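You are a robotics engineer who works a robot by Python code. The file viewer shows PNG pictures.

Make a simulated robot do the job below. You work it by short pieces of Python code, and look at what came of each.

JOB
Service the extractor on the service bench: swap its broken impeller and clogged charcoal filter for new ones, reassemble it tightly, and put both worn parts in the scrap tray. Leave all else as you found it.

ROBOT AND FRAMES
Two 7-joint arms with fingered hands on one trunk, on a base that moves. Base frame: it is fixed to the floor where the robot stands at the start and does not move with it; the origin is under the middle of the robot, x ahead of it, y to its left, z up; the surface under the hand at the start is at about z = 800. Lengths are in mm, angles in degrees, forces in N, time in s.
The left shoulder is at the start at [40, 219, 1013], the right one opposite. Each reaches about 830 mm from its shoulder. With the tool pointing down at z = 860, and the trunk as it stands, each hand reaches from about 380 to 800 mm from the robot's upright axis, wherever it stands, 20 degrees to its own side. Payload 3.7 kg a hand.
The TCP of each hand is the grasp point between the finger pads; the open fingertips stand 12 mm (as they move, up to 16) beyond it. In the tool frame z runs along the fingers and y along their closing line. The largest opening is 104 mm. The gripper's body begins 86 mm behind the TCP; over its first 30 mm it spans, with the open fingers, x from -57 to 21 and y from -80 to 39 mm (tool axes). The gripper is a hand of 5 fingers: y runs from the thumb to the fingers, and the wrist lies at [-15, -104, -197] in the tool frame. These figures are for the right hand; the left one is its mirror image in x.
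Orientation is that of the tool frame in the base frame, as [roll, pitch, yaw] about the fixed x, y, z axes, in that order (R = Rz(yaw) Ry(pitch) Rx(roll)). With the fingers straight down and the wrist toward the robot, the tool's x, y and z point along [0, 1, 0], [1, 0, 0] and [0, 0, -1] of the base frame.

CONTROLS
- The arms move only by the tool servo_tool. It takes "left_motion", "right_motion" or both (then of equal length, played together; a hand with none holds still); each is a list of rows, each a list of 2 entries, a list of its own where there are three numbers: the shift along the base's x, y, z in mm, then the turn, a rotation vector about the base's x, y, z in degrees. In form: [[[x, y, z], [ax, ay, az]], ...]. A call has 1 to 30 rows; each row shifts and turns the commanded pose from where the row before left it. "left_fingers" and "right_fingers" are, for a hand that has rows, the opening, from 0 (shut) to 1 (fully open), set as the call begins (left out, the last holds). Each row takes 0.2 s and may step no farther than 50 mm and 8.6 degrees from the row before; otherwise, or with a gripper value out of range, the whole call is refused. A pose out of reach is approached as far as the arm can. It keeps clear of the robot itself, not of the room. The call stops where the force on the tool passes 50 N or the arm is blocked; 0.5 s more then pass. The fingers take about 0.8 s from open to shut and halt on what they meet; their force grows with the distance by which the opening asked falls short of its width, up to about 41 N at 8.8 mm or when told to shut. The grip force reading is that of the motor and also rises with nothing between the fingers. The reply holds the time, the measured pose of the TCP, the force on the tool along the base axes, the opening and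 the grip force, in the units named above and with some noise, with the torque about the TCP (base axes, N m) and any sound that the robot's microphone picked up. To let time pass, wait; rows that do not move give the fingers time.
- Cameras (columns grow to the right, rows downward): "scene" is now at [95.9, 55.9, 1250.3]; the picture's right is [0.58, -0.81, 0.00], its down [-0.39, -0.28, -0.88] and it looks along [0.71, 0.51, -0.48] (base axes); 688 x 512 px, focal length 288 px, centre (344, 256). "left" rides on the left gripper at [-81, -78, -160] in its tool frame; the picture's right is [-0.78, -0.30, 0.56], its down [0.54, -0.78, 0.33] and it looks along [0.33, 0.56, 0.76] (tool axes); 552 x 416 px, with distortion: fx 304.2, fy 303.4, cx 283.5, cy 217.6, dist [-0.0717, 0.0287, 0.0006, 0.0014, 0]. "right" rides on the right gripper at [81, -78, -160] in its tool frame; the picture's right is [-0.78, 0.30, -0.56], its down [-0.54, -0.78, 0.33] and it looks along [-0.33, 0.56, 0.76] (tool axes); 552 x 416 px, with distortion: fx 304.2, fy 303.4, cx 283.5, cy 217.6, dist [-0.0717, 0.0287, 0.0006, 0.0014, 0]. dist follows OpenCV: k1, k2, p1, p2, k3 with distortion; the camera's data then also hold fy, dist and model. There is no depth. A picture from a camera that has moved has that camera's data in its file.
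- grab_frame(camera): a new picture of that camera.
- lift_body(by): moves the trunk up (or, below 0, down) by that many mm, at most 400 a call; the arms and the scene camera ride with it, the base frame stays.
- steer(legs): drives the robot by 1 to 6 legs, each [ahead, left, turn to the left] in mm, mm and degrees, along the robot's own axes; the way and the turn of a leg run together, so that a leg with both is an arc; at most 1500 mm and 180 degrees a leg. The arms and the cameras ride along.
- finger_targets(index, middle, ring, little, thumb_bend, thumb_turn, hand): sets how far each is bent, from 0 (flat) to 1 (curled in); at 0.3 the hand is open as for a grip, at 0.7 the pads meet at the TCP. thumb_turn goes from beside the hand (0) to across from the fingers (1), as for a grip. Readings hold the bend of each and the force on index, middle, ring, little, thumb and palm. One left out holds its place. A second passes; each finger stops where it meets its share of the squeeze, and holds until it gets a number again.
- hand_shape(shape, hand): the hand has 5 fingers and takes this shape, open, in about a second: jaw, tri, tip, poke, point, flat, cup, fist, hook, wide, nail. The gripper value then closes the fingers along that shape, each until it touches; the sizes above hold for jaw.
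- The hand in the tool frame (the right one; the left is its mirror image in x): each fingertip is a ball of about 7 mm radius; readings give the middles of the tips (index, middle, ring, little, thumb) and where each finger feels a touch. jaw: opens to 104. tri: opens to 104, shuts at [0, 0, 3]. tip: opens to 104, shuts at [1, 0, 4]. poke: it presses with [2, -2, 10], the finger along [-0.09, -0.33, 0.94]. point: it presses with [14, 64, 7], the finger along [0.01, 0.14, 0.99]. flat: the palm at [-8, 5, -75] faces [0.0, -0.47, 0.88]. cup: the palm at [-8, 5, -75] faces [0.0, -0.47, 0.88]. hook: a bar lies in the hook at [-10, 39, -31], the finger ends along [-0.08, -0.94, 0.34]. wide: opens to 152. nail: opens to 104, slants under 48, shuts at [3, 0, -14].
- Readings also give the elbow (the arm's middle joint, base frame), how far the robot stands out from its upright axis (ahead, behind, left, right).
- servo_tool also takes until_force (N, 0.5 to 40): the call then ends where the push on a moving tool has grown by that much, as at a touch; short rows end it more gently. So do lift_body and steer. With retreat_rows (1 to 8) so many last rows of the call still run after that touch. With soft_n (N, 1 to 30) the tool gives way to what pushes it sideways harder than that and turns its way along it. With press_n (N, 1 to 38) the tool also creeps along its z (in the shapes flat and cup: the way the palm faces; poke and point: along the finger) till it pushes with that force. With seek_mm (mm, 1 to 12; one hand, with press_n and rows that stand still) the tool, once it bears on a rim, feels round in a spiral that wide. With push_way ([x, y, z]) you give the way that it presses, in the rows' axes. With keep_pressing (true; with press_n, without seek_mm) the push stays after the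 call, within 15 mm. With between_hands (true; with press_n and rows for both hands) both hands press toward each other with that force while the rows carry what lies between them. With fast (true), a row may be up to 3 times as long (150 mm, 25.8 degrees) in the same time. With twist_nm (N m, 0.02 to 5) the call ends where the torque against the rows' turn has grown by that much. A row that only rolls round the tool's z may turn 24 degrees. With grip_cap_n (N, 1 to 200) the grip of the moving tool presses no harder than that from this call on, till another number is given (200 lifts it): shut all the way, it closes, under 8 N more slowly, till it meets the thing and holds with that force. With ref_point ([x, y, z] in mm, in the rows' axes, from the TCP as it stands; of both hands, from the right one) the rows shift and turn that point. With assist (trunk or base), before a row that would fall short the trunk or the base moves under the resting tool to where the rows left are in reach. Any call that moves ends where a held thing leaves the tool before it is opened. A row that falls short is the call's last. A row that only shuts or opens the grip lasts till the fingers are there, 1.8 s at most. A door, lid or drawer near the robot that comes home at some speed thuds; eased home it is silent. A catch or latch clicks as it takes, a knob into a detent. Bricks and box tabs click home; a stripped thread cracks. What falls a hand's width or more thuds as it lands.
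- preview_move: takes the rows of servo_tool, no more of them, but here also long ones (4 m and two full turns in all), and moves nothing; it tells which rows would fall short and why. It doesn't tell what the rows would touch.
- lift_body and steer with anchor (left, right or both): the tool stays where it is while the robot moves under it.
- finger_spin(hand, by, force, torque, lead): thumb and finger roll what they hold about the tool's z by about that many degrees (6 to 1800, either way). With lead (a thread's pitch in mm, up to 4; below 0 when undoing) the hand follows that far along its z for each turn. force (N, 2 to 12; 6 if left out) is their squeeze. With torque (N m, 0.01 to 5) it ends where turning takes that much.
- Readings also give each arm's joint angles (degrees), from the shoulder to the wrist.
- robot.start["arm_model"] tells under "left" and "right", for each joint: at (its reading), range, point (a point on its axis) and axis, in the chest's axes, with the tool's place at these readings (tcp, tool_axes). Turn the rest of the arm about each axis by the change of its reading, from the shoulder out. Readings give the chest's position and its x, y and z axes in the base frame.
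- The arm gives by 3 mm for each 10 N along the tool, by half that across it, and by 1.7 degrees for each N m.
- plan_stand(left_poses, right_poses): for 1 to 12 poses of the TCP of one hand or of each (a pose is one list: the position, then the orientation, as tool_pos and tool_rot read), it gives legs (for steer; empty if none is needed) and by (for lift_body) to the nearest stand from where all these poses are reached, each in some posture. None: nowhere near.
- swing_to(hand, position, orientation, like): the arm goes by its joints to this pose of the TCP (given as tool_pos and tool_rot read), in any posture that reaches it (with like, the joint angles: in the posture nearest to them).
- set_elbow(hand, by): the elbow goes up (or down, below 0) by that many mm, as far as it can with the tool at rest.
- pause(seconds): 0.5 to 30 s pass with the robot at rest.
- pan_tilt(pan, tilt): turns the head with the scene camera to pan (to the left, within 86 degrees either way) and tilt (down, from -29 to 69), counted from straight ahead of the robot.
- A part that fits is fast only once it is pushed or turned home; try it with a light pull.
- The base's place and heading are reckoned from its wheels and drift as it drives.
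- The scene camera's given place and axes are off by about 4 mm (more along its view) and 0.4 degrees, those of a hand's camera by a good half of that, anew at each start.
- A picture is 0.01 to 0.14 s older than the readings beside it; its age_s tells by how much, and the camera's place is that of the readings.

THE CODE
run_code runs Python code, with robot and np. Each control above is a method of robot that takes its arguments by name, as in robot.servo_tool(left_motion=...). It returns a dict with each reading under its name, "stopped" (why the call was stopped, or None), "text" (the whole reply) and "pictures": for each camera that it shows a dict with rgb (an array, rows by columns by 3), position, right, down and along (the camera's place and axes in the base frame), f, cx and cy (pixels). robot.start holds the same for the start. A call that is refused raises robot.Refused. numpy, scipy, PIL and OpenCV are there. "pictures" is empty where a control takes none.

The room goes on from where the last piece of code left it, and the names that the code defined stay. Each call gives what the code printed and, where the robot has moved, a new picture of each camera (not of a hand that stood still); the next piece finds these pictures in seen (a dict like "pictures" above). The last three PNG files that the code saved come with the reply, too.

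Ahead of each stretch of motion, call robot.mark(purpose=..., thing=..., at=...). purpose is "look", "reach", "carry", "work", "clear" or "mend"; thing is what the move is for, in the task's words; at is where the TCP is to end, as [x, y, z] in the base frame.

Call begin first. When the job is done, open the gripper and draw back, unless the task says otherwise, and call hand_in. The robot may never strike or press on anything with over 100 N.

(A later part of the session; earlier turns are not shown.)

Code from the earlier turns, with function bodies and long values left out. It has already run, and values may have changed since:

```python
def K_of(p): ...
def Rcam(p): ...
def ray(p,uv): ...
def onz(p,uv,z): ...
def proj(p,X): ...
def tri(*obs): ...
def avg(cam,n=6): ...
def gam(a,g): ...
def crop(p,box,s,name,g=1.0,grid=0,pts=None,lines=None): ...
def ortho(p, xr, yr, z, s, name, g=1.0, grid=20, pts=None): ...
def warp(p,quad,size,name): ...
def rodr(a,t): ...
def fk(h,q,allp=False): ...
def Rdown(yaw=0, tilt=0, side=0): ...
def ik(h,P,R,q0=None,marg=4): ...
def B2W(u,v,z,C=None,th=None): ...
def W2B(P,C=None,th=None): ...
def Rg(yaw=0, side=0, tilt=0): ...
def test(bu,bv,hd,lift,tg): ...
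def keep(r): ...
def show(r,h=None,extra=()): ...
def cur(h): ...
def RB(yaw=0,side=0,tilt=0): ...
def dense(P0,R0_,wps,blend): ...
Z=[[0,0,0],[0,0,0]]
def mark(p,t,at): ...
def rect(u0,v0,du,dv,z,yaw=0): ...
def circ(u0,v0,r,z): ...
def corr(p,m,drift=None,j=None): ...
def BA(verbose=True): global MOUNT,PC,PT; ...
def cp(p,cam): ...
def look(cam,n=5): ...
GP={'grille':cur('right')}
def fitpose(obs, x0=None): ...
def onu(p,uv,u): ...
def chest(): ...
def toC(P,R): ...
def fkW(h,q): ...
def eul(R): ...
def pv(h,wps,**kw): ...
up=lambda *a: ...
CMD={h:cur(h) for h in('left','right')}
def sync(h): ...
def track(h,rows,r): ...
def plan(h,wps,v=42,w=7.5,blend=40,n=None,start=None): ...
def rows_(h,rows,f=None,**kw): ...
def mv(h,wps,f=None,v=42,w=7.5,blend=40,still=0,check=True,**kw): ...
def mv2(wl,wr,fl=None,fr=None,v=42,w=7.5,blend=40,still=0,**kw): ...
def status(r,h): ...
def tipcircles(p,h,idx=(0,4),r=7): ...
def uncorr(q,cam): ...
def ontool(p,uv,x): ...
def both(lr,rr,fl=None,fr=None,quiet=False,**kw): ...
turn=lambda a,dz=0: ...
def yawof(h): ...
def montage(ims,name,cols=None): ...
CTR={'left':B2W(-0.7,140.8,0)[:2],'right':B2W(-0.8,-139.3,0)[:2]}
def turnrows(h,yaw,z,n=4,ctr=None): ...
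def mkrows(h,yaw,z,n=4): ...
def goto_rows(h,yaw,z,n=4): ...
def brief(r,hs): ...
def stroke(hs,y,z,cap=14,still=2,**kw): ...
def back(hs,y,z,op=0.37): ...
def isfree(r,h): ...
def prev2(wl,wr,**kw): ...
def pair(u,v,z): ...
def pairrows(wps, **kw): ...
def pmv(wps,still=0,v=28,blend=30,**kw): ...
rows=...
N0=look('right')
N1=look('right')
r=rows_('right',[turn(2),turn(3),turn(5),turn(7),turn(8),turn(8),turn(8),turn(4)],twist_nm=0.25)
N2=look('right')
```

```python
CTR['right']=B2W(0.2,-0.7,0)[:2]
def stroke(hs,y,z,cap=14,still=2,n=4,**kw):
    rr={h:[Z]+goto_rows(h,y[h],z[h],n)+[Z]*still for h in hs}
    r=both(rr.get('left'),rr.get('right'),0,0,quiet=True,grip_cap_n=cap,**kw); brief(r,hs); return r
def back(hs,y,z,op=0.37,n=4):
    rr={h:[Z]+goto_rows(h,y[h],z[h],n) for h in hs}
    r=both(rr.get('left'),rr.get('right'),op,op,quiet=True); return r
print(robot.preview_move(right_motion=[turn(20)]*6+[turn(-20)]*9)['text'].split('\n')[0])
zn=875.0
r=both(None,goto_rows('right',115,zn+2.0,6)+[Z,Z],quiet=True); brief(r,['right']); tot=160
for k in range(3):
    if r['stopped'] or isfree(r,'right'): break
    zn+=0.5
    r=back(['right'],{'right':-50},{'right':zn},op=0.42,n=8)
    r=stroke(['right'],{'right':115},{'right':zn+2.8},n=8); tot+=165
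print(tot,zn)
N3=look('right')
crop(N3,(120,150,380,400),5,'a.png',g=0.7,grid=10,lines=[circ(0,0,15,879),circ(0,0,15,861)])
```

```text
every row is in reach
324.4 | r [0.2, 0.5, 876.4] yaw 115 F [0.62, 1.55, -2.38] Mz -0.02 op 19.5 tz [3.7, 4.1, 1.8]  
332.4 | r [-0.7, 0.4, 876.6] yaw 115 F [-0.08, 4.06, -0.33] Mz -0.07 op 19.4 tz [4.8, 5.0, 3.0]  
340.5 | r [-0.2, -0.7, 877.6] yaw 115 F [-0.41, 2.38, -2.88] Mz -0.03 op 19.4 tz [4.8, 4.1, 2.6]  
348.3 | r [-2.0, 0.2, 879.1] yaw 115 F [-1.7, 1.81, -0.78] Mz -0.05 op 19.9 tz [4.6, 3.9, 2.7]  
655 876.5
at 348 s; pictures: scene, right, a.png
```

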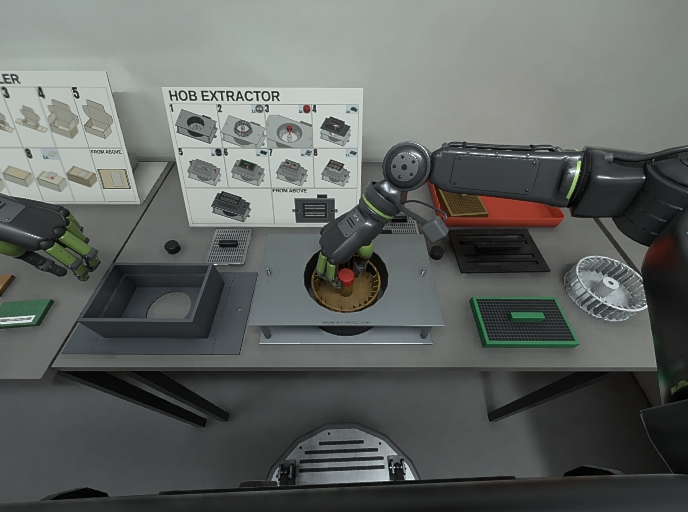

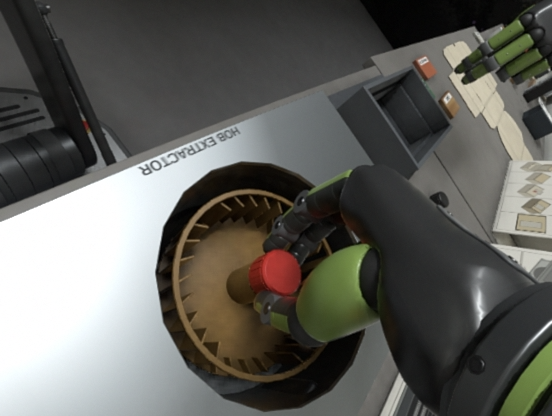

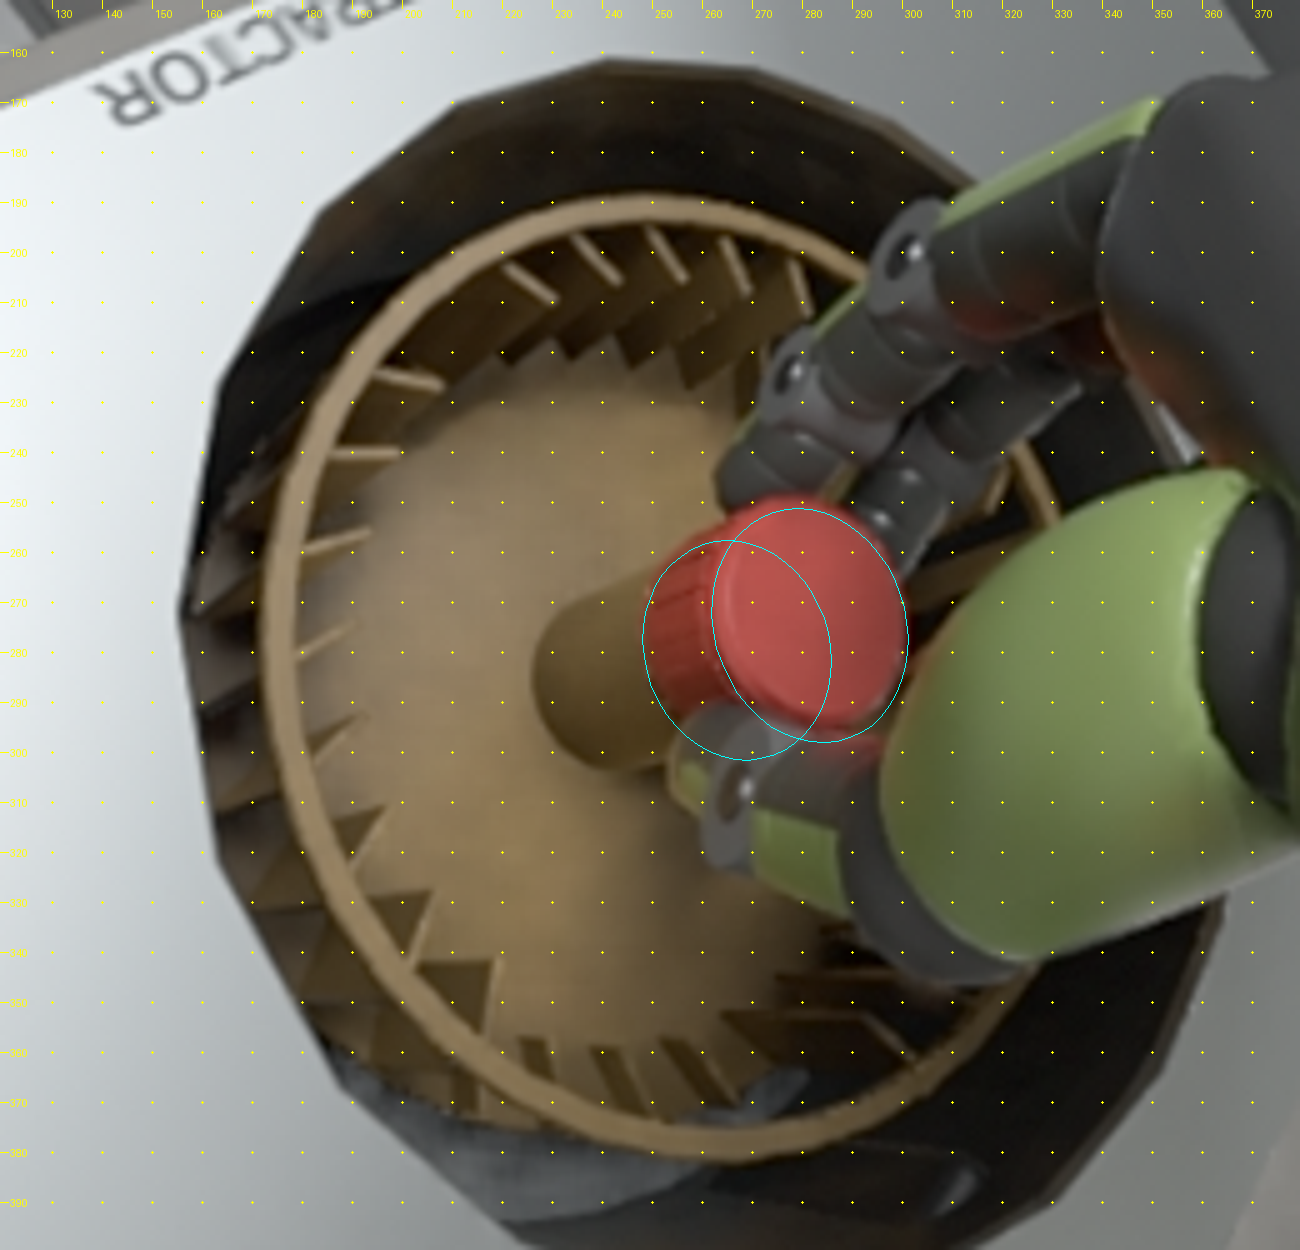

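```python
CTR['right']=B2W(-0.1,-0.2,0)[:2]
for k in range(8):
    zn+=0.55
    r=back(['right'],{'right':-50},{'right':zn},op=0.42,n=8)
    r=stroke(['right'],{'right':115},{'right':zn+3.3},n=8); tot+=165
    if r['stopped'] or isfree(r,'right'): break
print(tot,zn)
N3=look('right')
crop(N3,(120,150,380,400),5,'a.png',g=0.7,grid=10,lines=[circ(0,0,15,879),circ(0,0,15,861)])
```

```text
355.9 | r [-0.4, -0.9, 878.0] yaw 115 F [-2.64, -2.02, -2.71] Mz -0.03 op 21.7 tz [4.1, 4.2, 3.5]  
363.9 | r [-0.7, -0.8, 879.2] yaw 115 F [-2.64, -2.18, -2.05] Mz -0.05 op 20.5 tz [3.9, 5.7, 2.6]  
371.7 | r [-0.6, -0.8, 881.4] yaw 115 F [-1.43, -0.36, 0.07] Mz -0.02 op 19.4 tz [3.8, 4.2, 2.4]  
378.8 | r [-1.1, -1.1, 883.4] yaw 115 F [-0.64, -0.46, -0.01] Mz 0.03 op 20.6 tz [4.4, 3.6, 3.3]  
1315 878.6999999999998
at 379 s; pictures: scene, right, a.png
```

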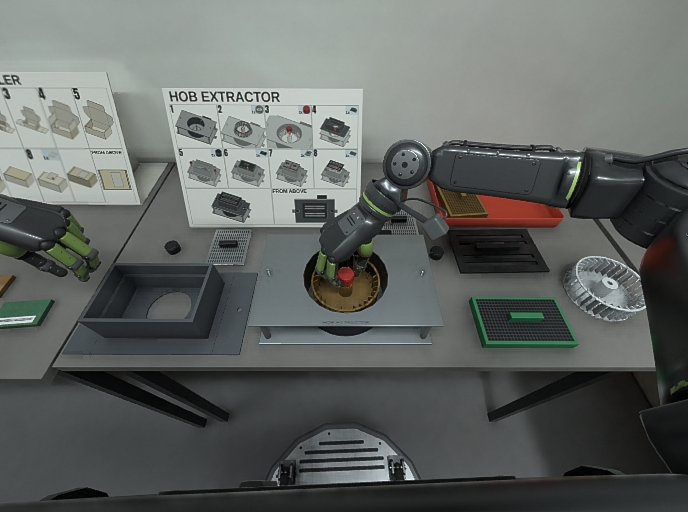

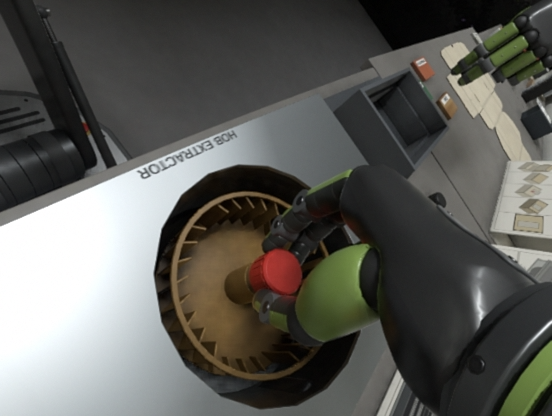

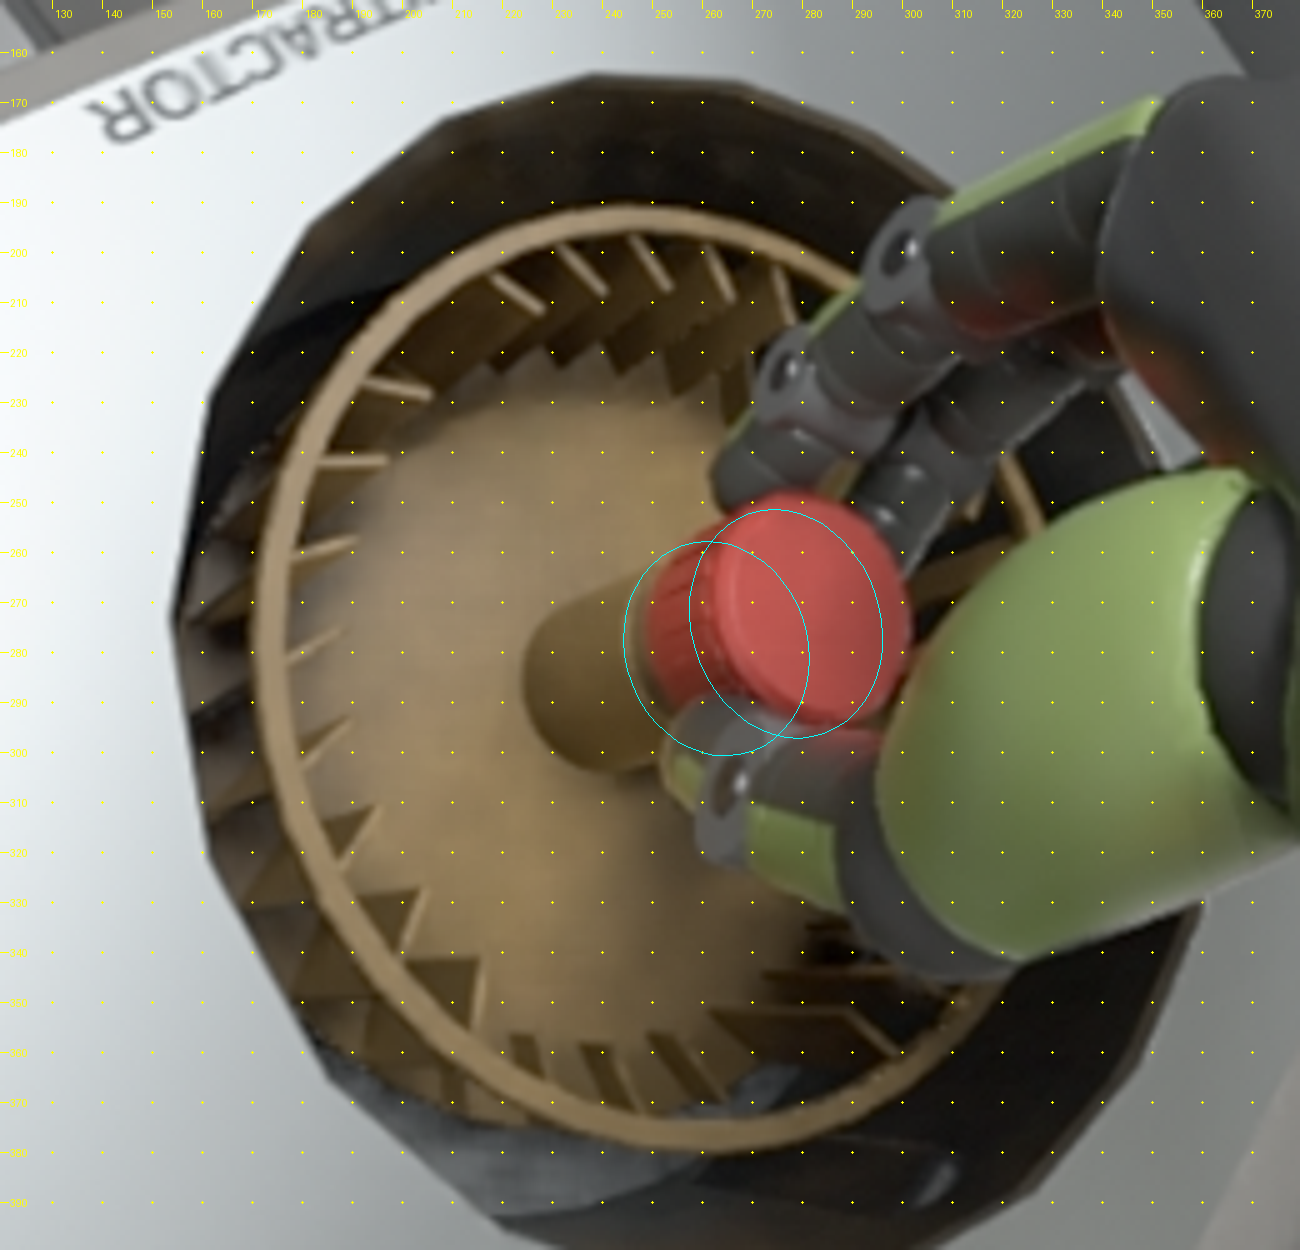

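```python
GP['nut']=cur('right'); NU0=look('right')
mark('carry','impeller nut',B2W(-48,-115,899))
r=rows_('right',up(2,3,5,8,8),until_force=4)
assert not r['stopped'] and r['right_opening']>16
NU1=look('right')
r=mv('right',[(B2W(-5,-15,930),RB(112)),(B2W(-48,-115,930),RB(95)),(B2W(-48,-115,909),RB(95))],blend=20,v=28)
r=mv('right',[(B2W(-48,-115,890),None)],v=3,until_force=1.5,check=False)
NU2=look('right');S13=look('scene')
montage([crop(p,(200,220,335,330),3.8,None,g=0.6,grid=10) for p in(NU0,NU1,NU2)],'a.png')
crop(S13,(290,225,410,335),10,'b.png',g=0.7,grid=10)
```

```text
t 380.5 right uvz [0.9, -1.4, 907.1] rot [0.1, -0.2, 114.7] F [0.2, -0.3, 0.5] Fm None M [0.0, -0.01, -0.03] open 21.0 grip 14.1 ff [7.4, 7.7, 0.1, 0.1, 14.0, 0.0] touch [[7.2, 13.5, 3.2], [-6.8, 12.8, 4.0], None, None, [-0.3, -14.7, 3.0]] STOP: None
t 382.3 right uvz [-47.4, -114.7, 910.0] rot [-0.2, -0.0, 95.2] F [0.4, -0.2, 0.0] Fm None M [0.04, -0.01, 0.0] open 21.0 grip 14.3 ff [7.3, 7.7, 0.1, 0.0, 13.9, 0.0] touch [[5.6, 12.7, 4.0], [-7.3, 13.3, 4.1], None, None, [-0.1, -15.2, 3.4]] STOP: None
t 384.0 right uvz [-46.8, -115.1, 898.6] rot [-0.1, 0.1, 95.2] F [0.4, 0.6, 0.6] Fm None M [0.06, 0.0, -0.01] open 21.3 grip 14.6 ff [7.5, 8.1, 0.0, 0.0, 14.2, 0.0] touch [[5.7, 12.1, 2.4], [-7.1, 12.9, 4.0], None, None, [0.1, -14.7, 3.1]] STOP: stopped in row 6 (right hand): the force on the tool changed by as much as was asked; the commanded pose now lies on the row's line, as far along as the tool got
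at 384 s; pictures: scene, right, a.png, b.png
```

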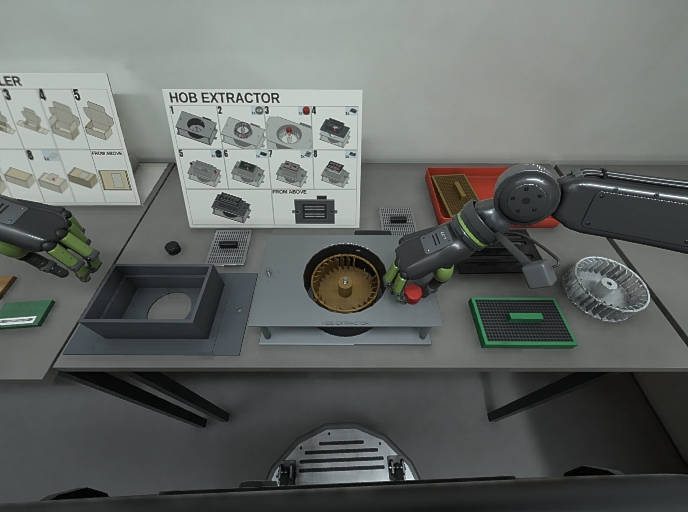

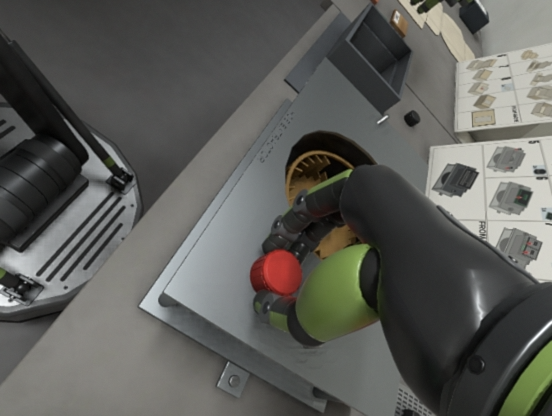

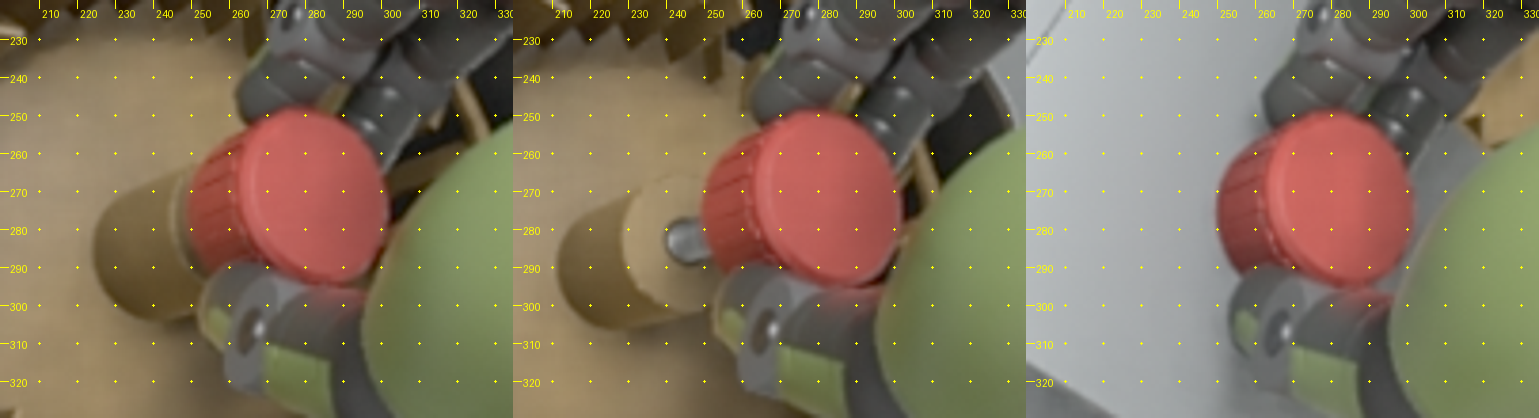

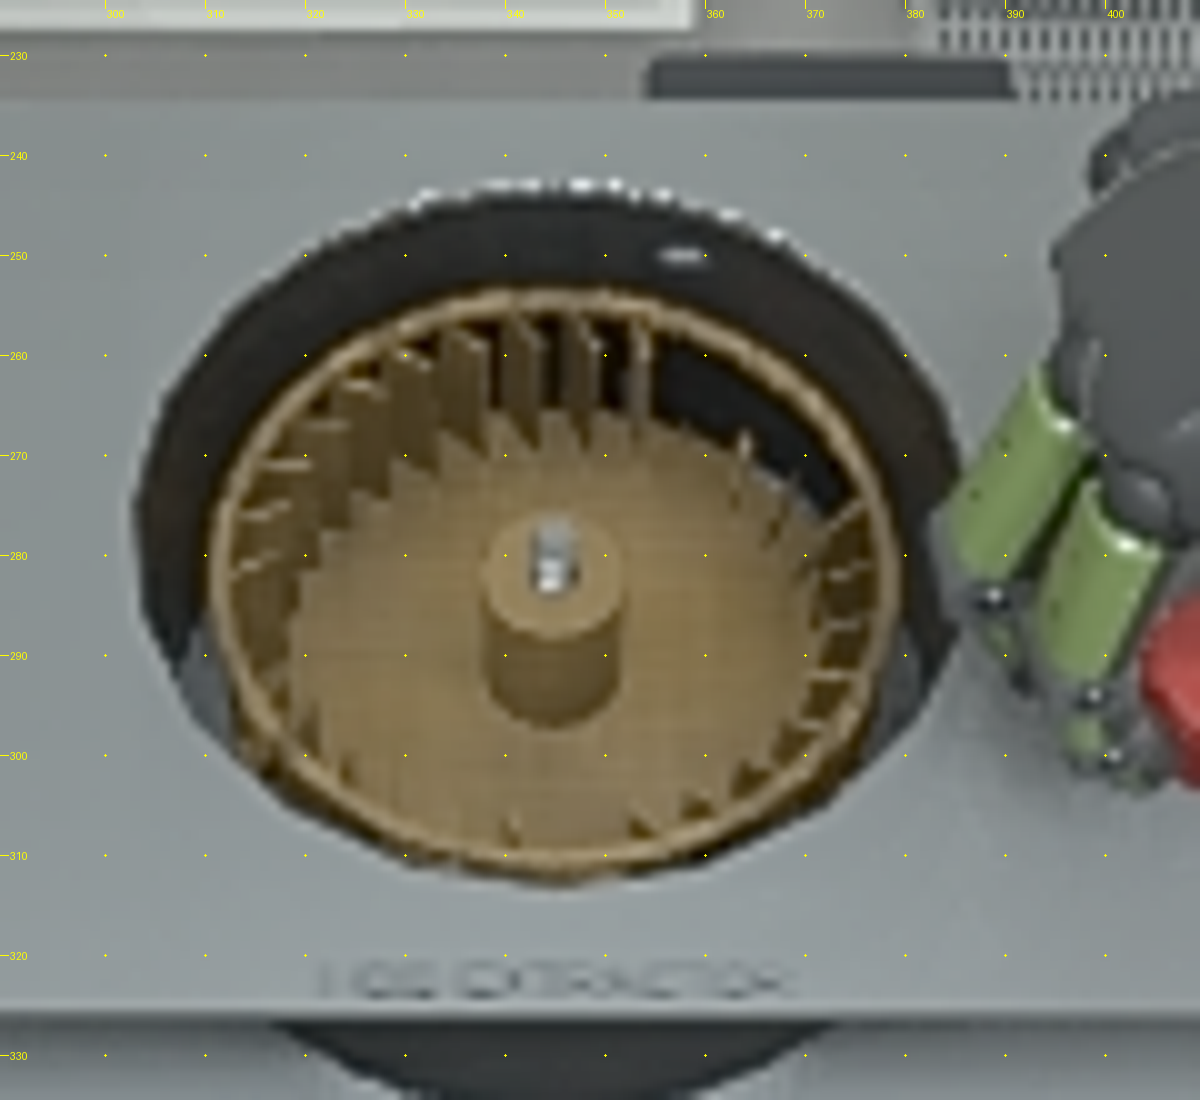

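```python
GP['nut_set']=cur('right')
mark('clear','impeller nut',B2W(-47,-115,935))
r=rows_('right',[Z,Z],f=0.42)
NU3=look('right')
mark('reach','broken impeller',B2W(0,0,855))
r=mv('right',[(B2W(-47,-115,940),RB(90)),(B2W(0,0,940),RB(10)),(B2W(0,-0.3,885),RB(0))],blend=18,w=8)
I0=look('right')
r=mv('right',[(B2W(0,-0.3,855),RB(0))],v=12,until_force=4)
r=rows_('right',[Z,Z],f=0,grip_cap_n=18)
GP['imp']=cur('right'); I1=look('right')
ln=[circ(0,0,14,861),circ(0,0,4,873),circ(0,0,65,866),circ(0,0,77,884)]
montage([crop(p,(140,150,380,416),3,None,g=0.6,grid=20,lines=ln) for p in(I0,I1)],'a.png')
```

```text
t 385.4 right uvz [-47.0, -115.2, 898.8] rot [-0.2, 0.1, 95.2] F [0.0, 0.8, 0.3] Fm [-0.01, 0.26, 0.15] M [0.0, -0.02, 0.01] open 43.4 grip 0.2 ff [0.0, 0.0, 0.1, 0.1, 0.1, 0.0] touch None STOP: None
t 388.8 right uvz [2.0, -1.1, 885.3] rot [-0.0, 0.3, 0.2] F [0.8, 0.5, 0.0] Fm None M [-0.03, 0.02, -0.01] open 43.3 grip 0.1 ff [0.0, 0.0, 0.1, 0.0, 0.0, 0.0] touch None STOP: None
t 390.6 right uvz [-0.2, -0.0, 854.6] rot [-0.1, 0.2, -0.1] F [-2.0, -0.1, 1.4] Fm None M [-0.01, -0.05, -0.02] open 43.1 grip 0.1 ff [0.0, 1.7, 0.1, 0.0, 0.0, 0.0] touch [None, [-10.6, 51.4, -12.6], None, None, None] STOP: None
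t 392.3 right uvz [0.5, -1.0, 855.5] rot [-0.1, 0.3, -0.1] F [0.7, 0.6, -0.2] Fm [-0.15, 0.06, 0.02] M [0.0, -0.01, 0.01] open 20.5 grip 13.9 ff [5.8, 5.6, 0.1, 0.0, 11.8, 0.0] touch [[6.9, 12.2, 3.3], [-7.6, 10.7, 3.6], None, None, [2.5, -13.8, 3.0]] STOP: None
at 392 s; pictures: scene, right, a.png
```

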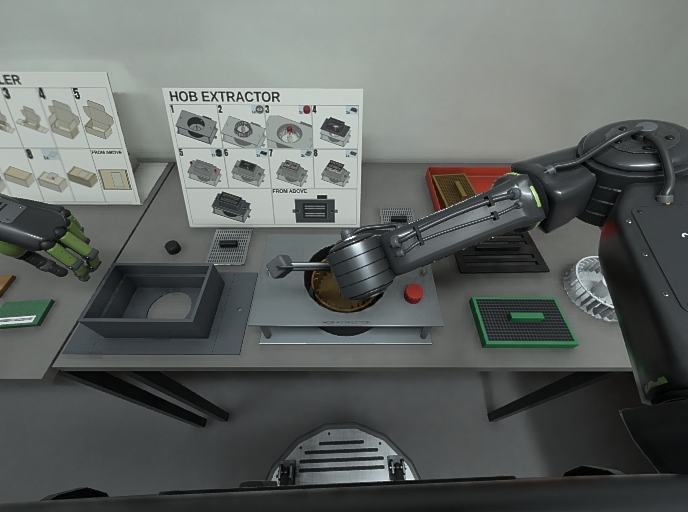

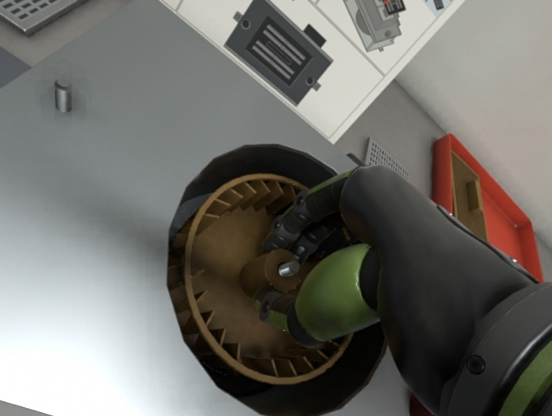

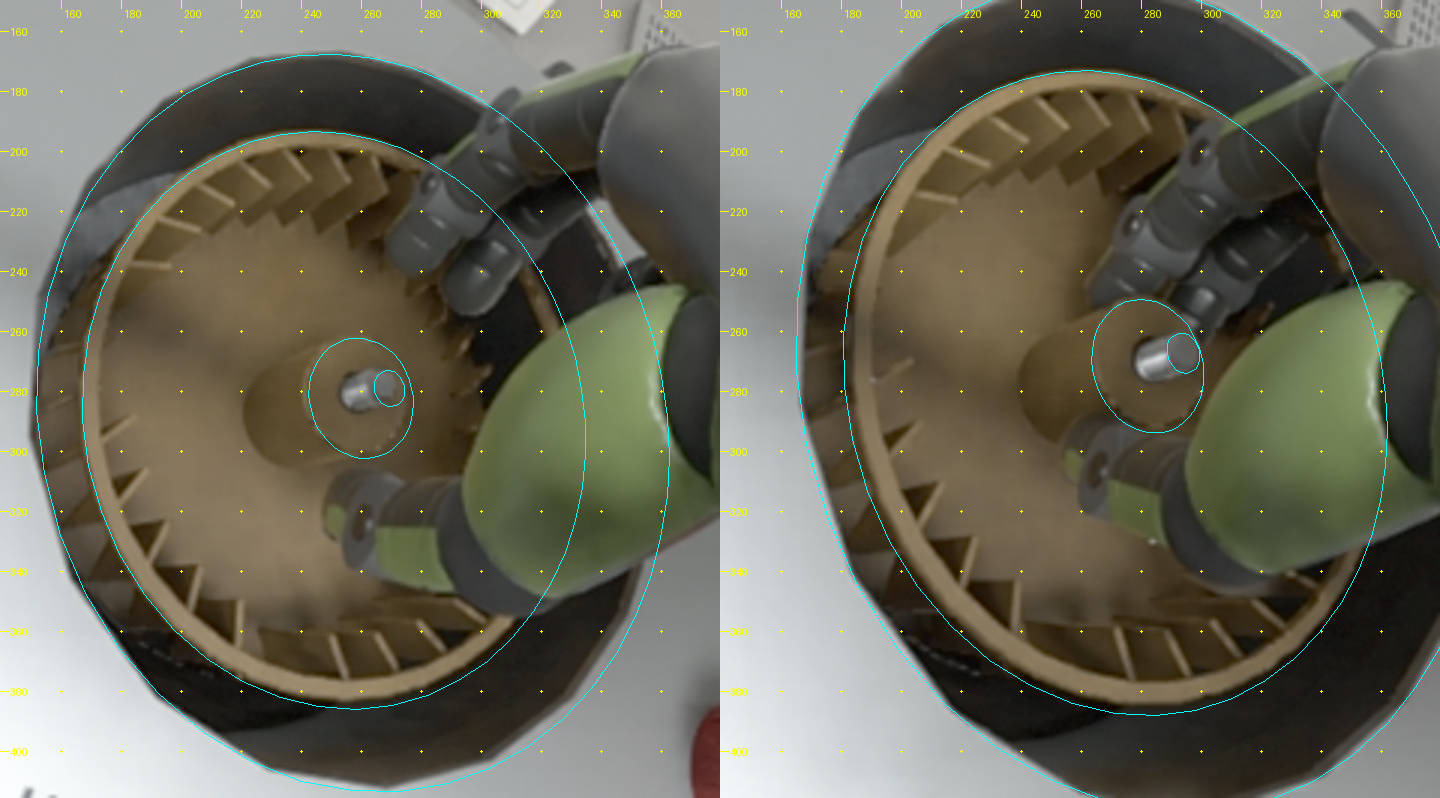

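```python
mark('carry','broken impeller',B2W(290,-447,836))
r=mv('right',[(B2W(0.2,-0.6,910),None)],v=7,until_force=7,still=2)
I2=look('right')
crop(I2,(140,150,380,416),4,'a.png',g=0.6,grid=20)
```

```text
t 395.2 right uvz [0.6, 0.0, 909.7] rot [-0.1, 0.3, -0.1] F [0.0, -0.6, -1.2] Fm [0.27, 0.08, -1.02] M [0.03, 0.0, -0.06] open 18.2 grip 18.2 ff [9.7, 8.8, 0.0, 0.0, 16.4, 0.1] touch [[8.1, 11.9, 3.5], [-6.1, 11.0, 3.6], None, None, [1.6, -13.4, 2.6]] STOP: None
at 395 s; pictures: scene, right, a.png
```

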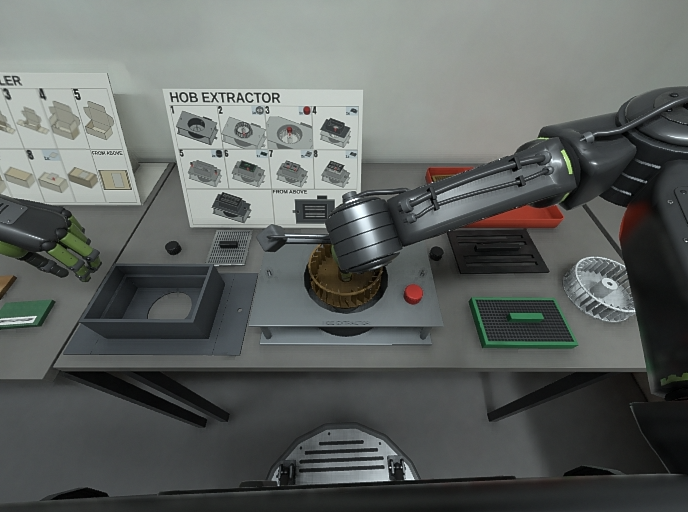

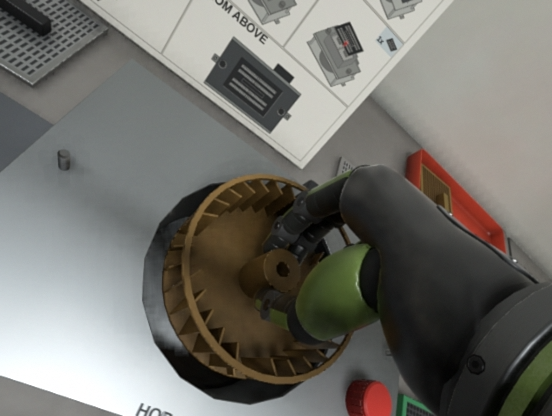

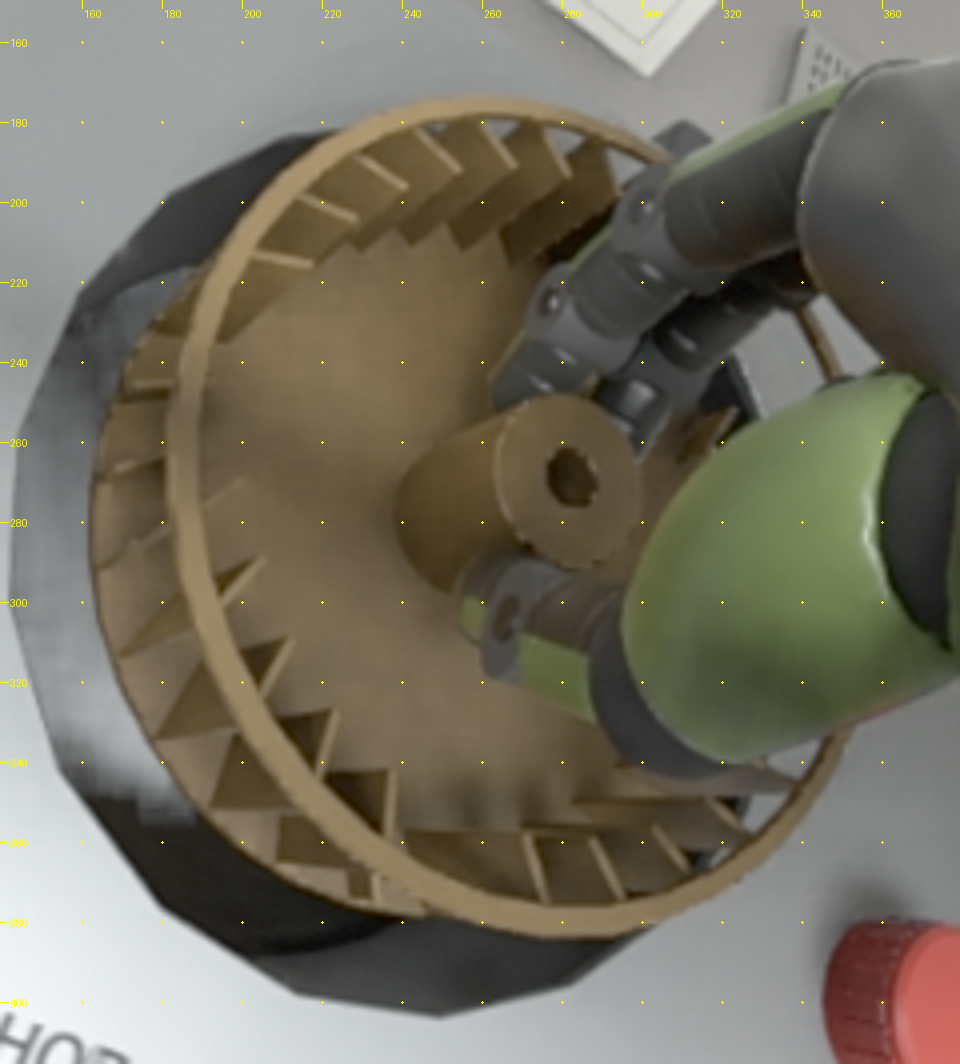

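```python
r=mv('right',[(B2W(0,0,975),None),(B2W(288,-447,950),RB(0)),(B2W(288,-447,880),None)],blend=45)
I3=look('right');S14=look('scene')
ln=[rect(306,-380,206,298,832),circ(288,-447,65,805),circ(288,-447,65,891)]
crop(I3,(40,60,460,416),3,'a.png',g=0.8,grid=20,lines=ln)
crop(S14,(290,225,410,335),10,'b.png',g=0.6,grid=10,lines=[circ(0,0,4,873),circ(0,0,77,884)])
```

```text
t 399.8 right uvz [287.2, -447.4, 880.1] rot [-0.0, 0.1, 0.0] F [0.9, 0.2, -1.1] Fm None M [-0.02, 0.0, -0.03] open 18.4 grip 18.1 ff [9.1, 8.8, 0.0, 0.0, 15.8, 0.0] touch [[6.9, 11.3, 4.4], [-6.5, 11.0, 3.6], None, None, [1.5, -12.7, 3.6]] STOP: None
at 400 s; pictures: scene, right, a.png, b.png
```

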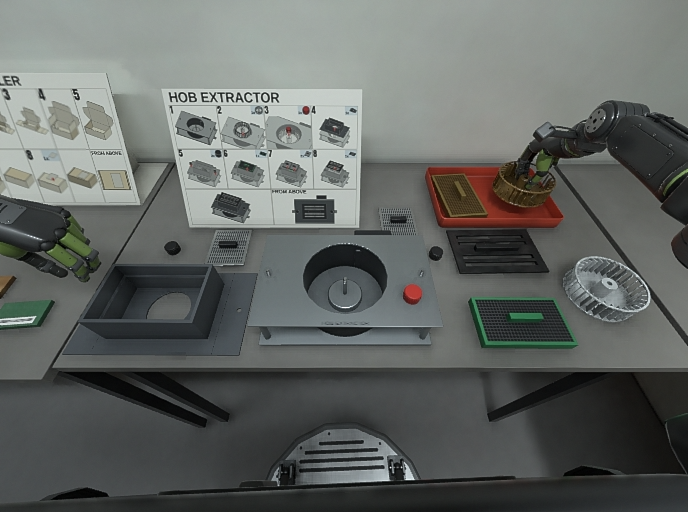

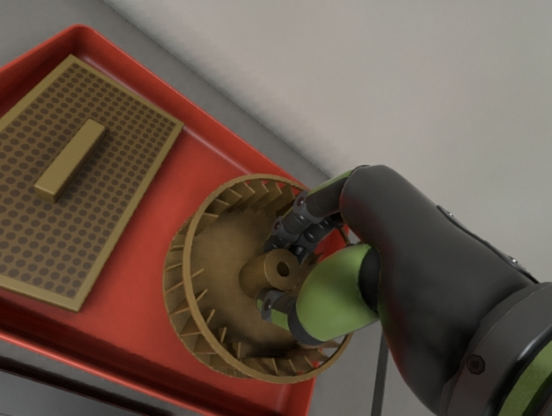

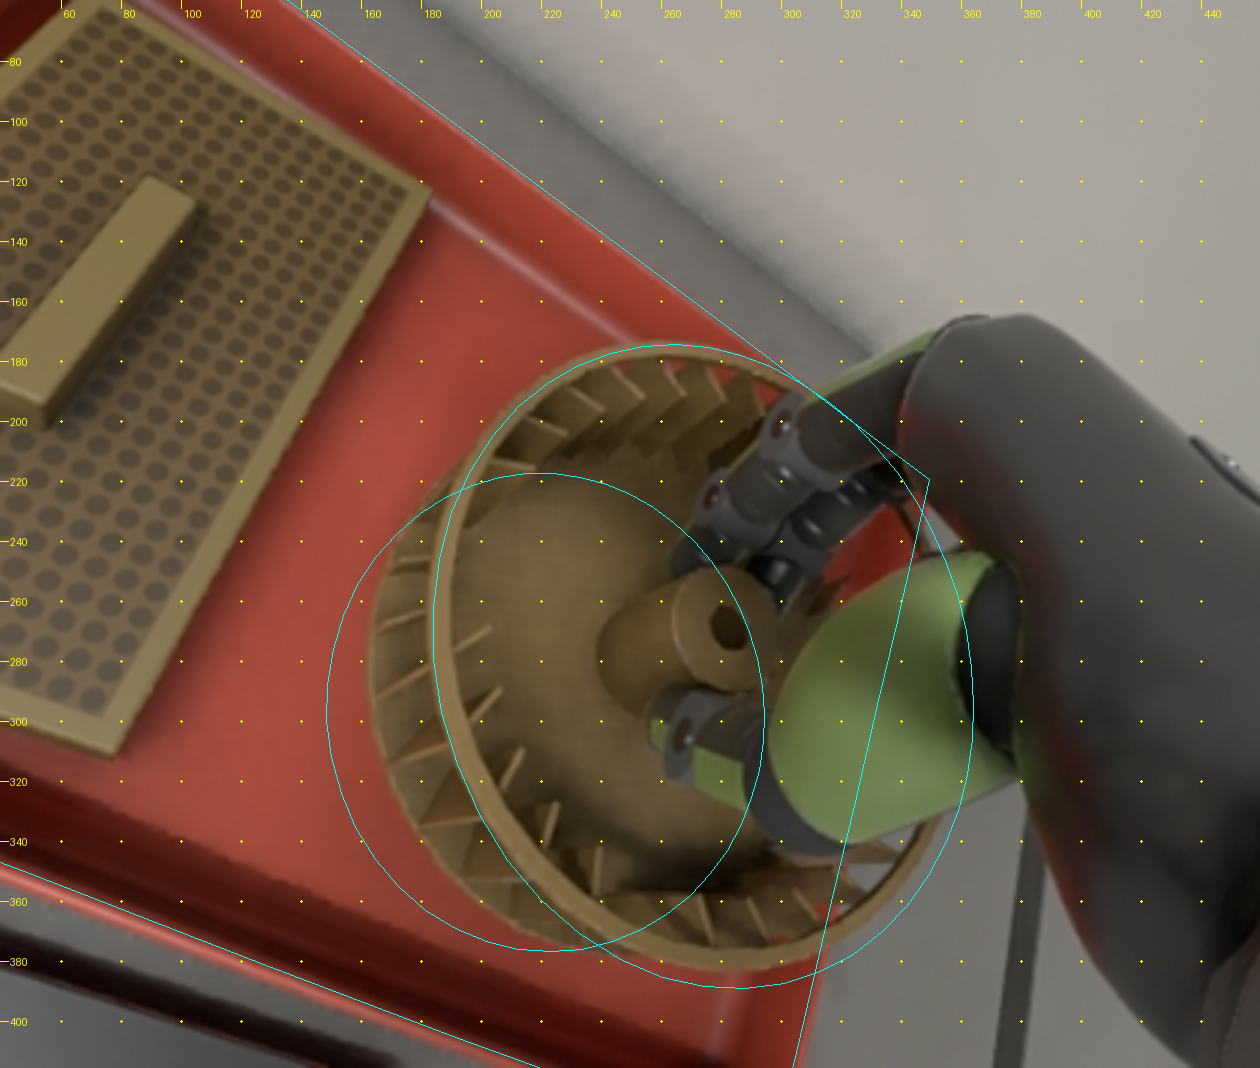

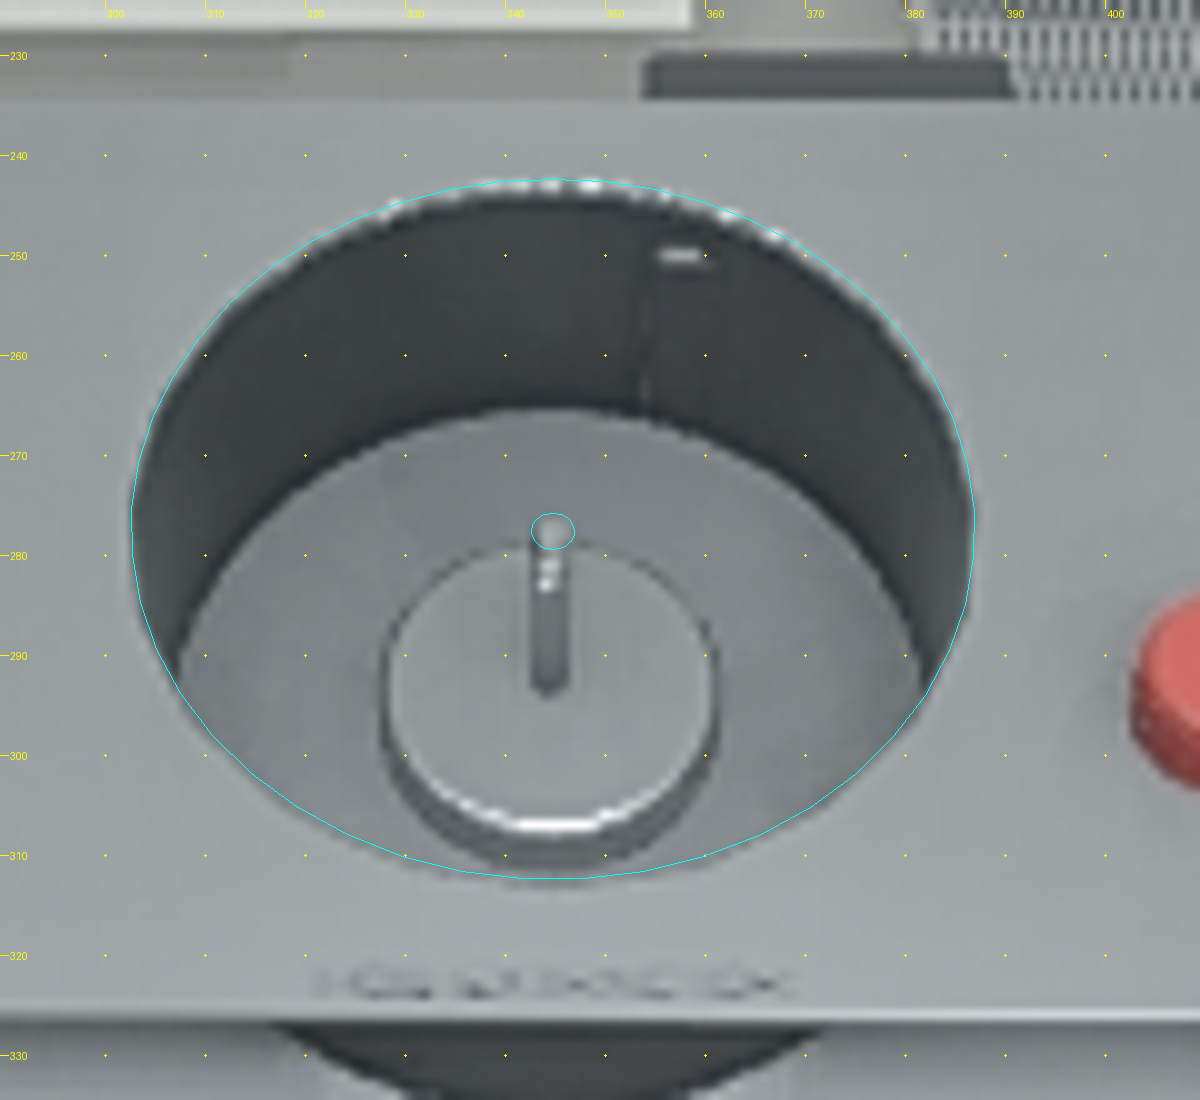

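```python
r=mv('right',[(B2W(290,-443,843),None)],v=18)
r=mv('right',[(B2W(290,-443,826),None)],v=3,until_force=2,check=False)
assert r['stopped']
r=rows_('right',up(-0.8))
mark('clear','broken impeller',B2W(290,-443,900))
r=rows_('right',[Z,Z],f=0.36)
mark('reach','new impeller',B2W(13,-527,831))
r=mv('right',[(B2W(290,-443,915),None),(B2W(13,-527,915),None),(B2W(13,-527,866),None)],blend=25)
I4=look('right')
ln=[circ(13,-527,14,836),circ(13,-527,4.5,836),circ(13,-527,65,841),circ(13,-527,65,800)]
crop(I4,(120,150,380,416),4.5,'a.png',g=0.9,grid=10,lines=ln)
```

```text
t 401.0 right uvz [290.6, -442.8, 842.5] rot [-0.0, 0.1, 0.0] F [-0.5, 0.1, -0.4] Fm None M [0.0, 0.02, 0.0] open 17.4 grip 18.4 ff [8.9, 8.4, 0.1, 0.0, 15.3, 0.0] touch [[7.6, 12.2, 3.7], [-7.4, 11.5, 3.4], None, None, [0.9, -13.2, 3.1]] STOP: None
t 402.5 right uvz [290.6, -443.4, 836.2] rot [-0.0, 0.1, 0.0] F [0.6, 0.4, -0.4] Fm None M [-0.02, -0.05, -0.01] open 17.4 grip 18.6 ff [9.2, 8.7, 0.0, 0.1, 15.4, 0.0] touch [[7.1, 12.5, 4.3], [-7.0, 10.9, 4.0], None, None, [1.5, -13.7, 2.7]] STOP: stopped in row 5 (right hand): the force on the tool changed by as much as was asked; the commanded pose now lies on the row's line, as far along as the tool got
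t 402.7 right uvz [290.6, -443.4, 836.1] rot [-0.0, 0.1, 0.0] F [-0.1, 0.5, 0.1] Fm None M [0.02, 0.0, -0.01] open 17.4 grip 17.5 ff [9.2, 8.7, 0.1, 0.0, 15.5, 0.1] touch [[7.6, 11.7, 4.0], [-6.6, 11.6, 4.4], None, None, [1.9, -12.7, 2.6]] STOP: None
t 404.2 right uvz [289.8, -442.4, 836.9] rot [-0.0, 0.1, 0.0] F [-0.4, -0.1, 0.1] Fm [0.51, -0.45, 0.23] M [-0.02, -0.01, 0.0] open 37.8 grip 0.0 ff [0.1, 0.0, 0.1, 0.1, 0.0, 0.0] touch None STOP: None
t 406.9 right uvz [12.3, -525.4, 865.7] rot [-0.0, 0.1, 0.0] F [-1.0, -0.1, -0.1] Fm None M [0.0, -0.01, -0.01] open 37.7 grip 0.0 ff [0.0, 0.0, 0.0, 0.0, 0.0, 0.1] touch None STOP: None
at 407 s; pictures: scene, right, a.png
```

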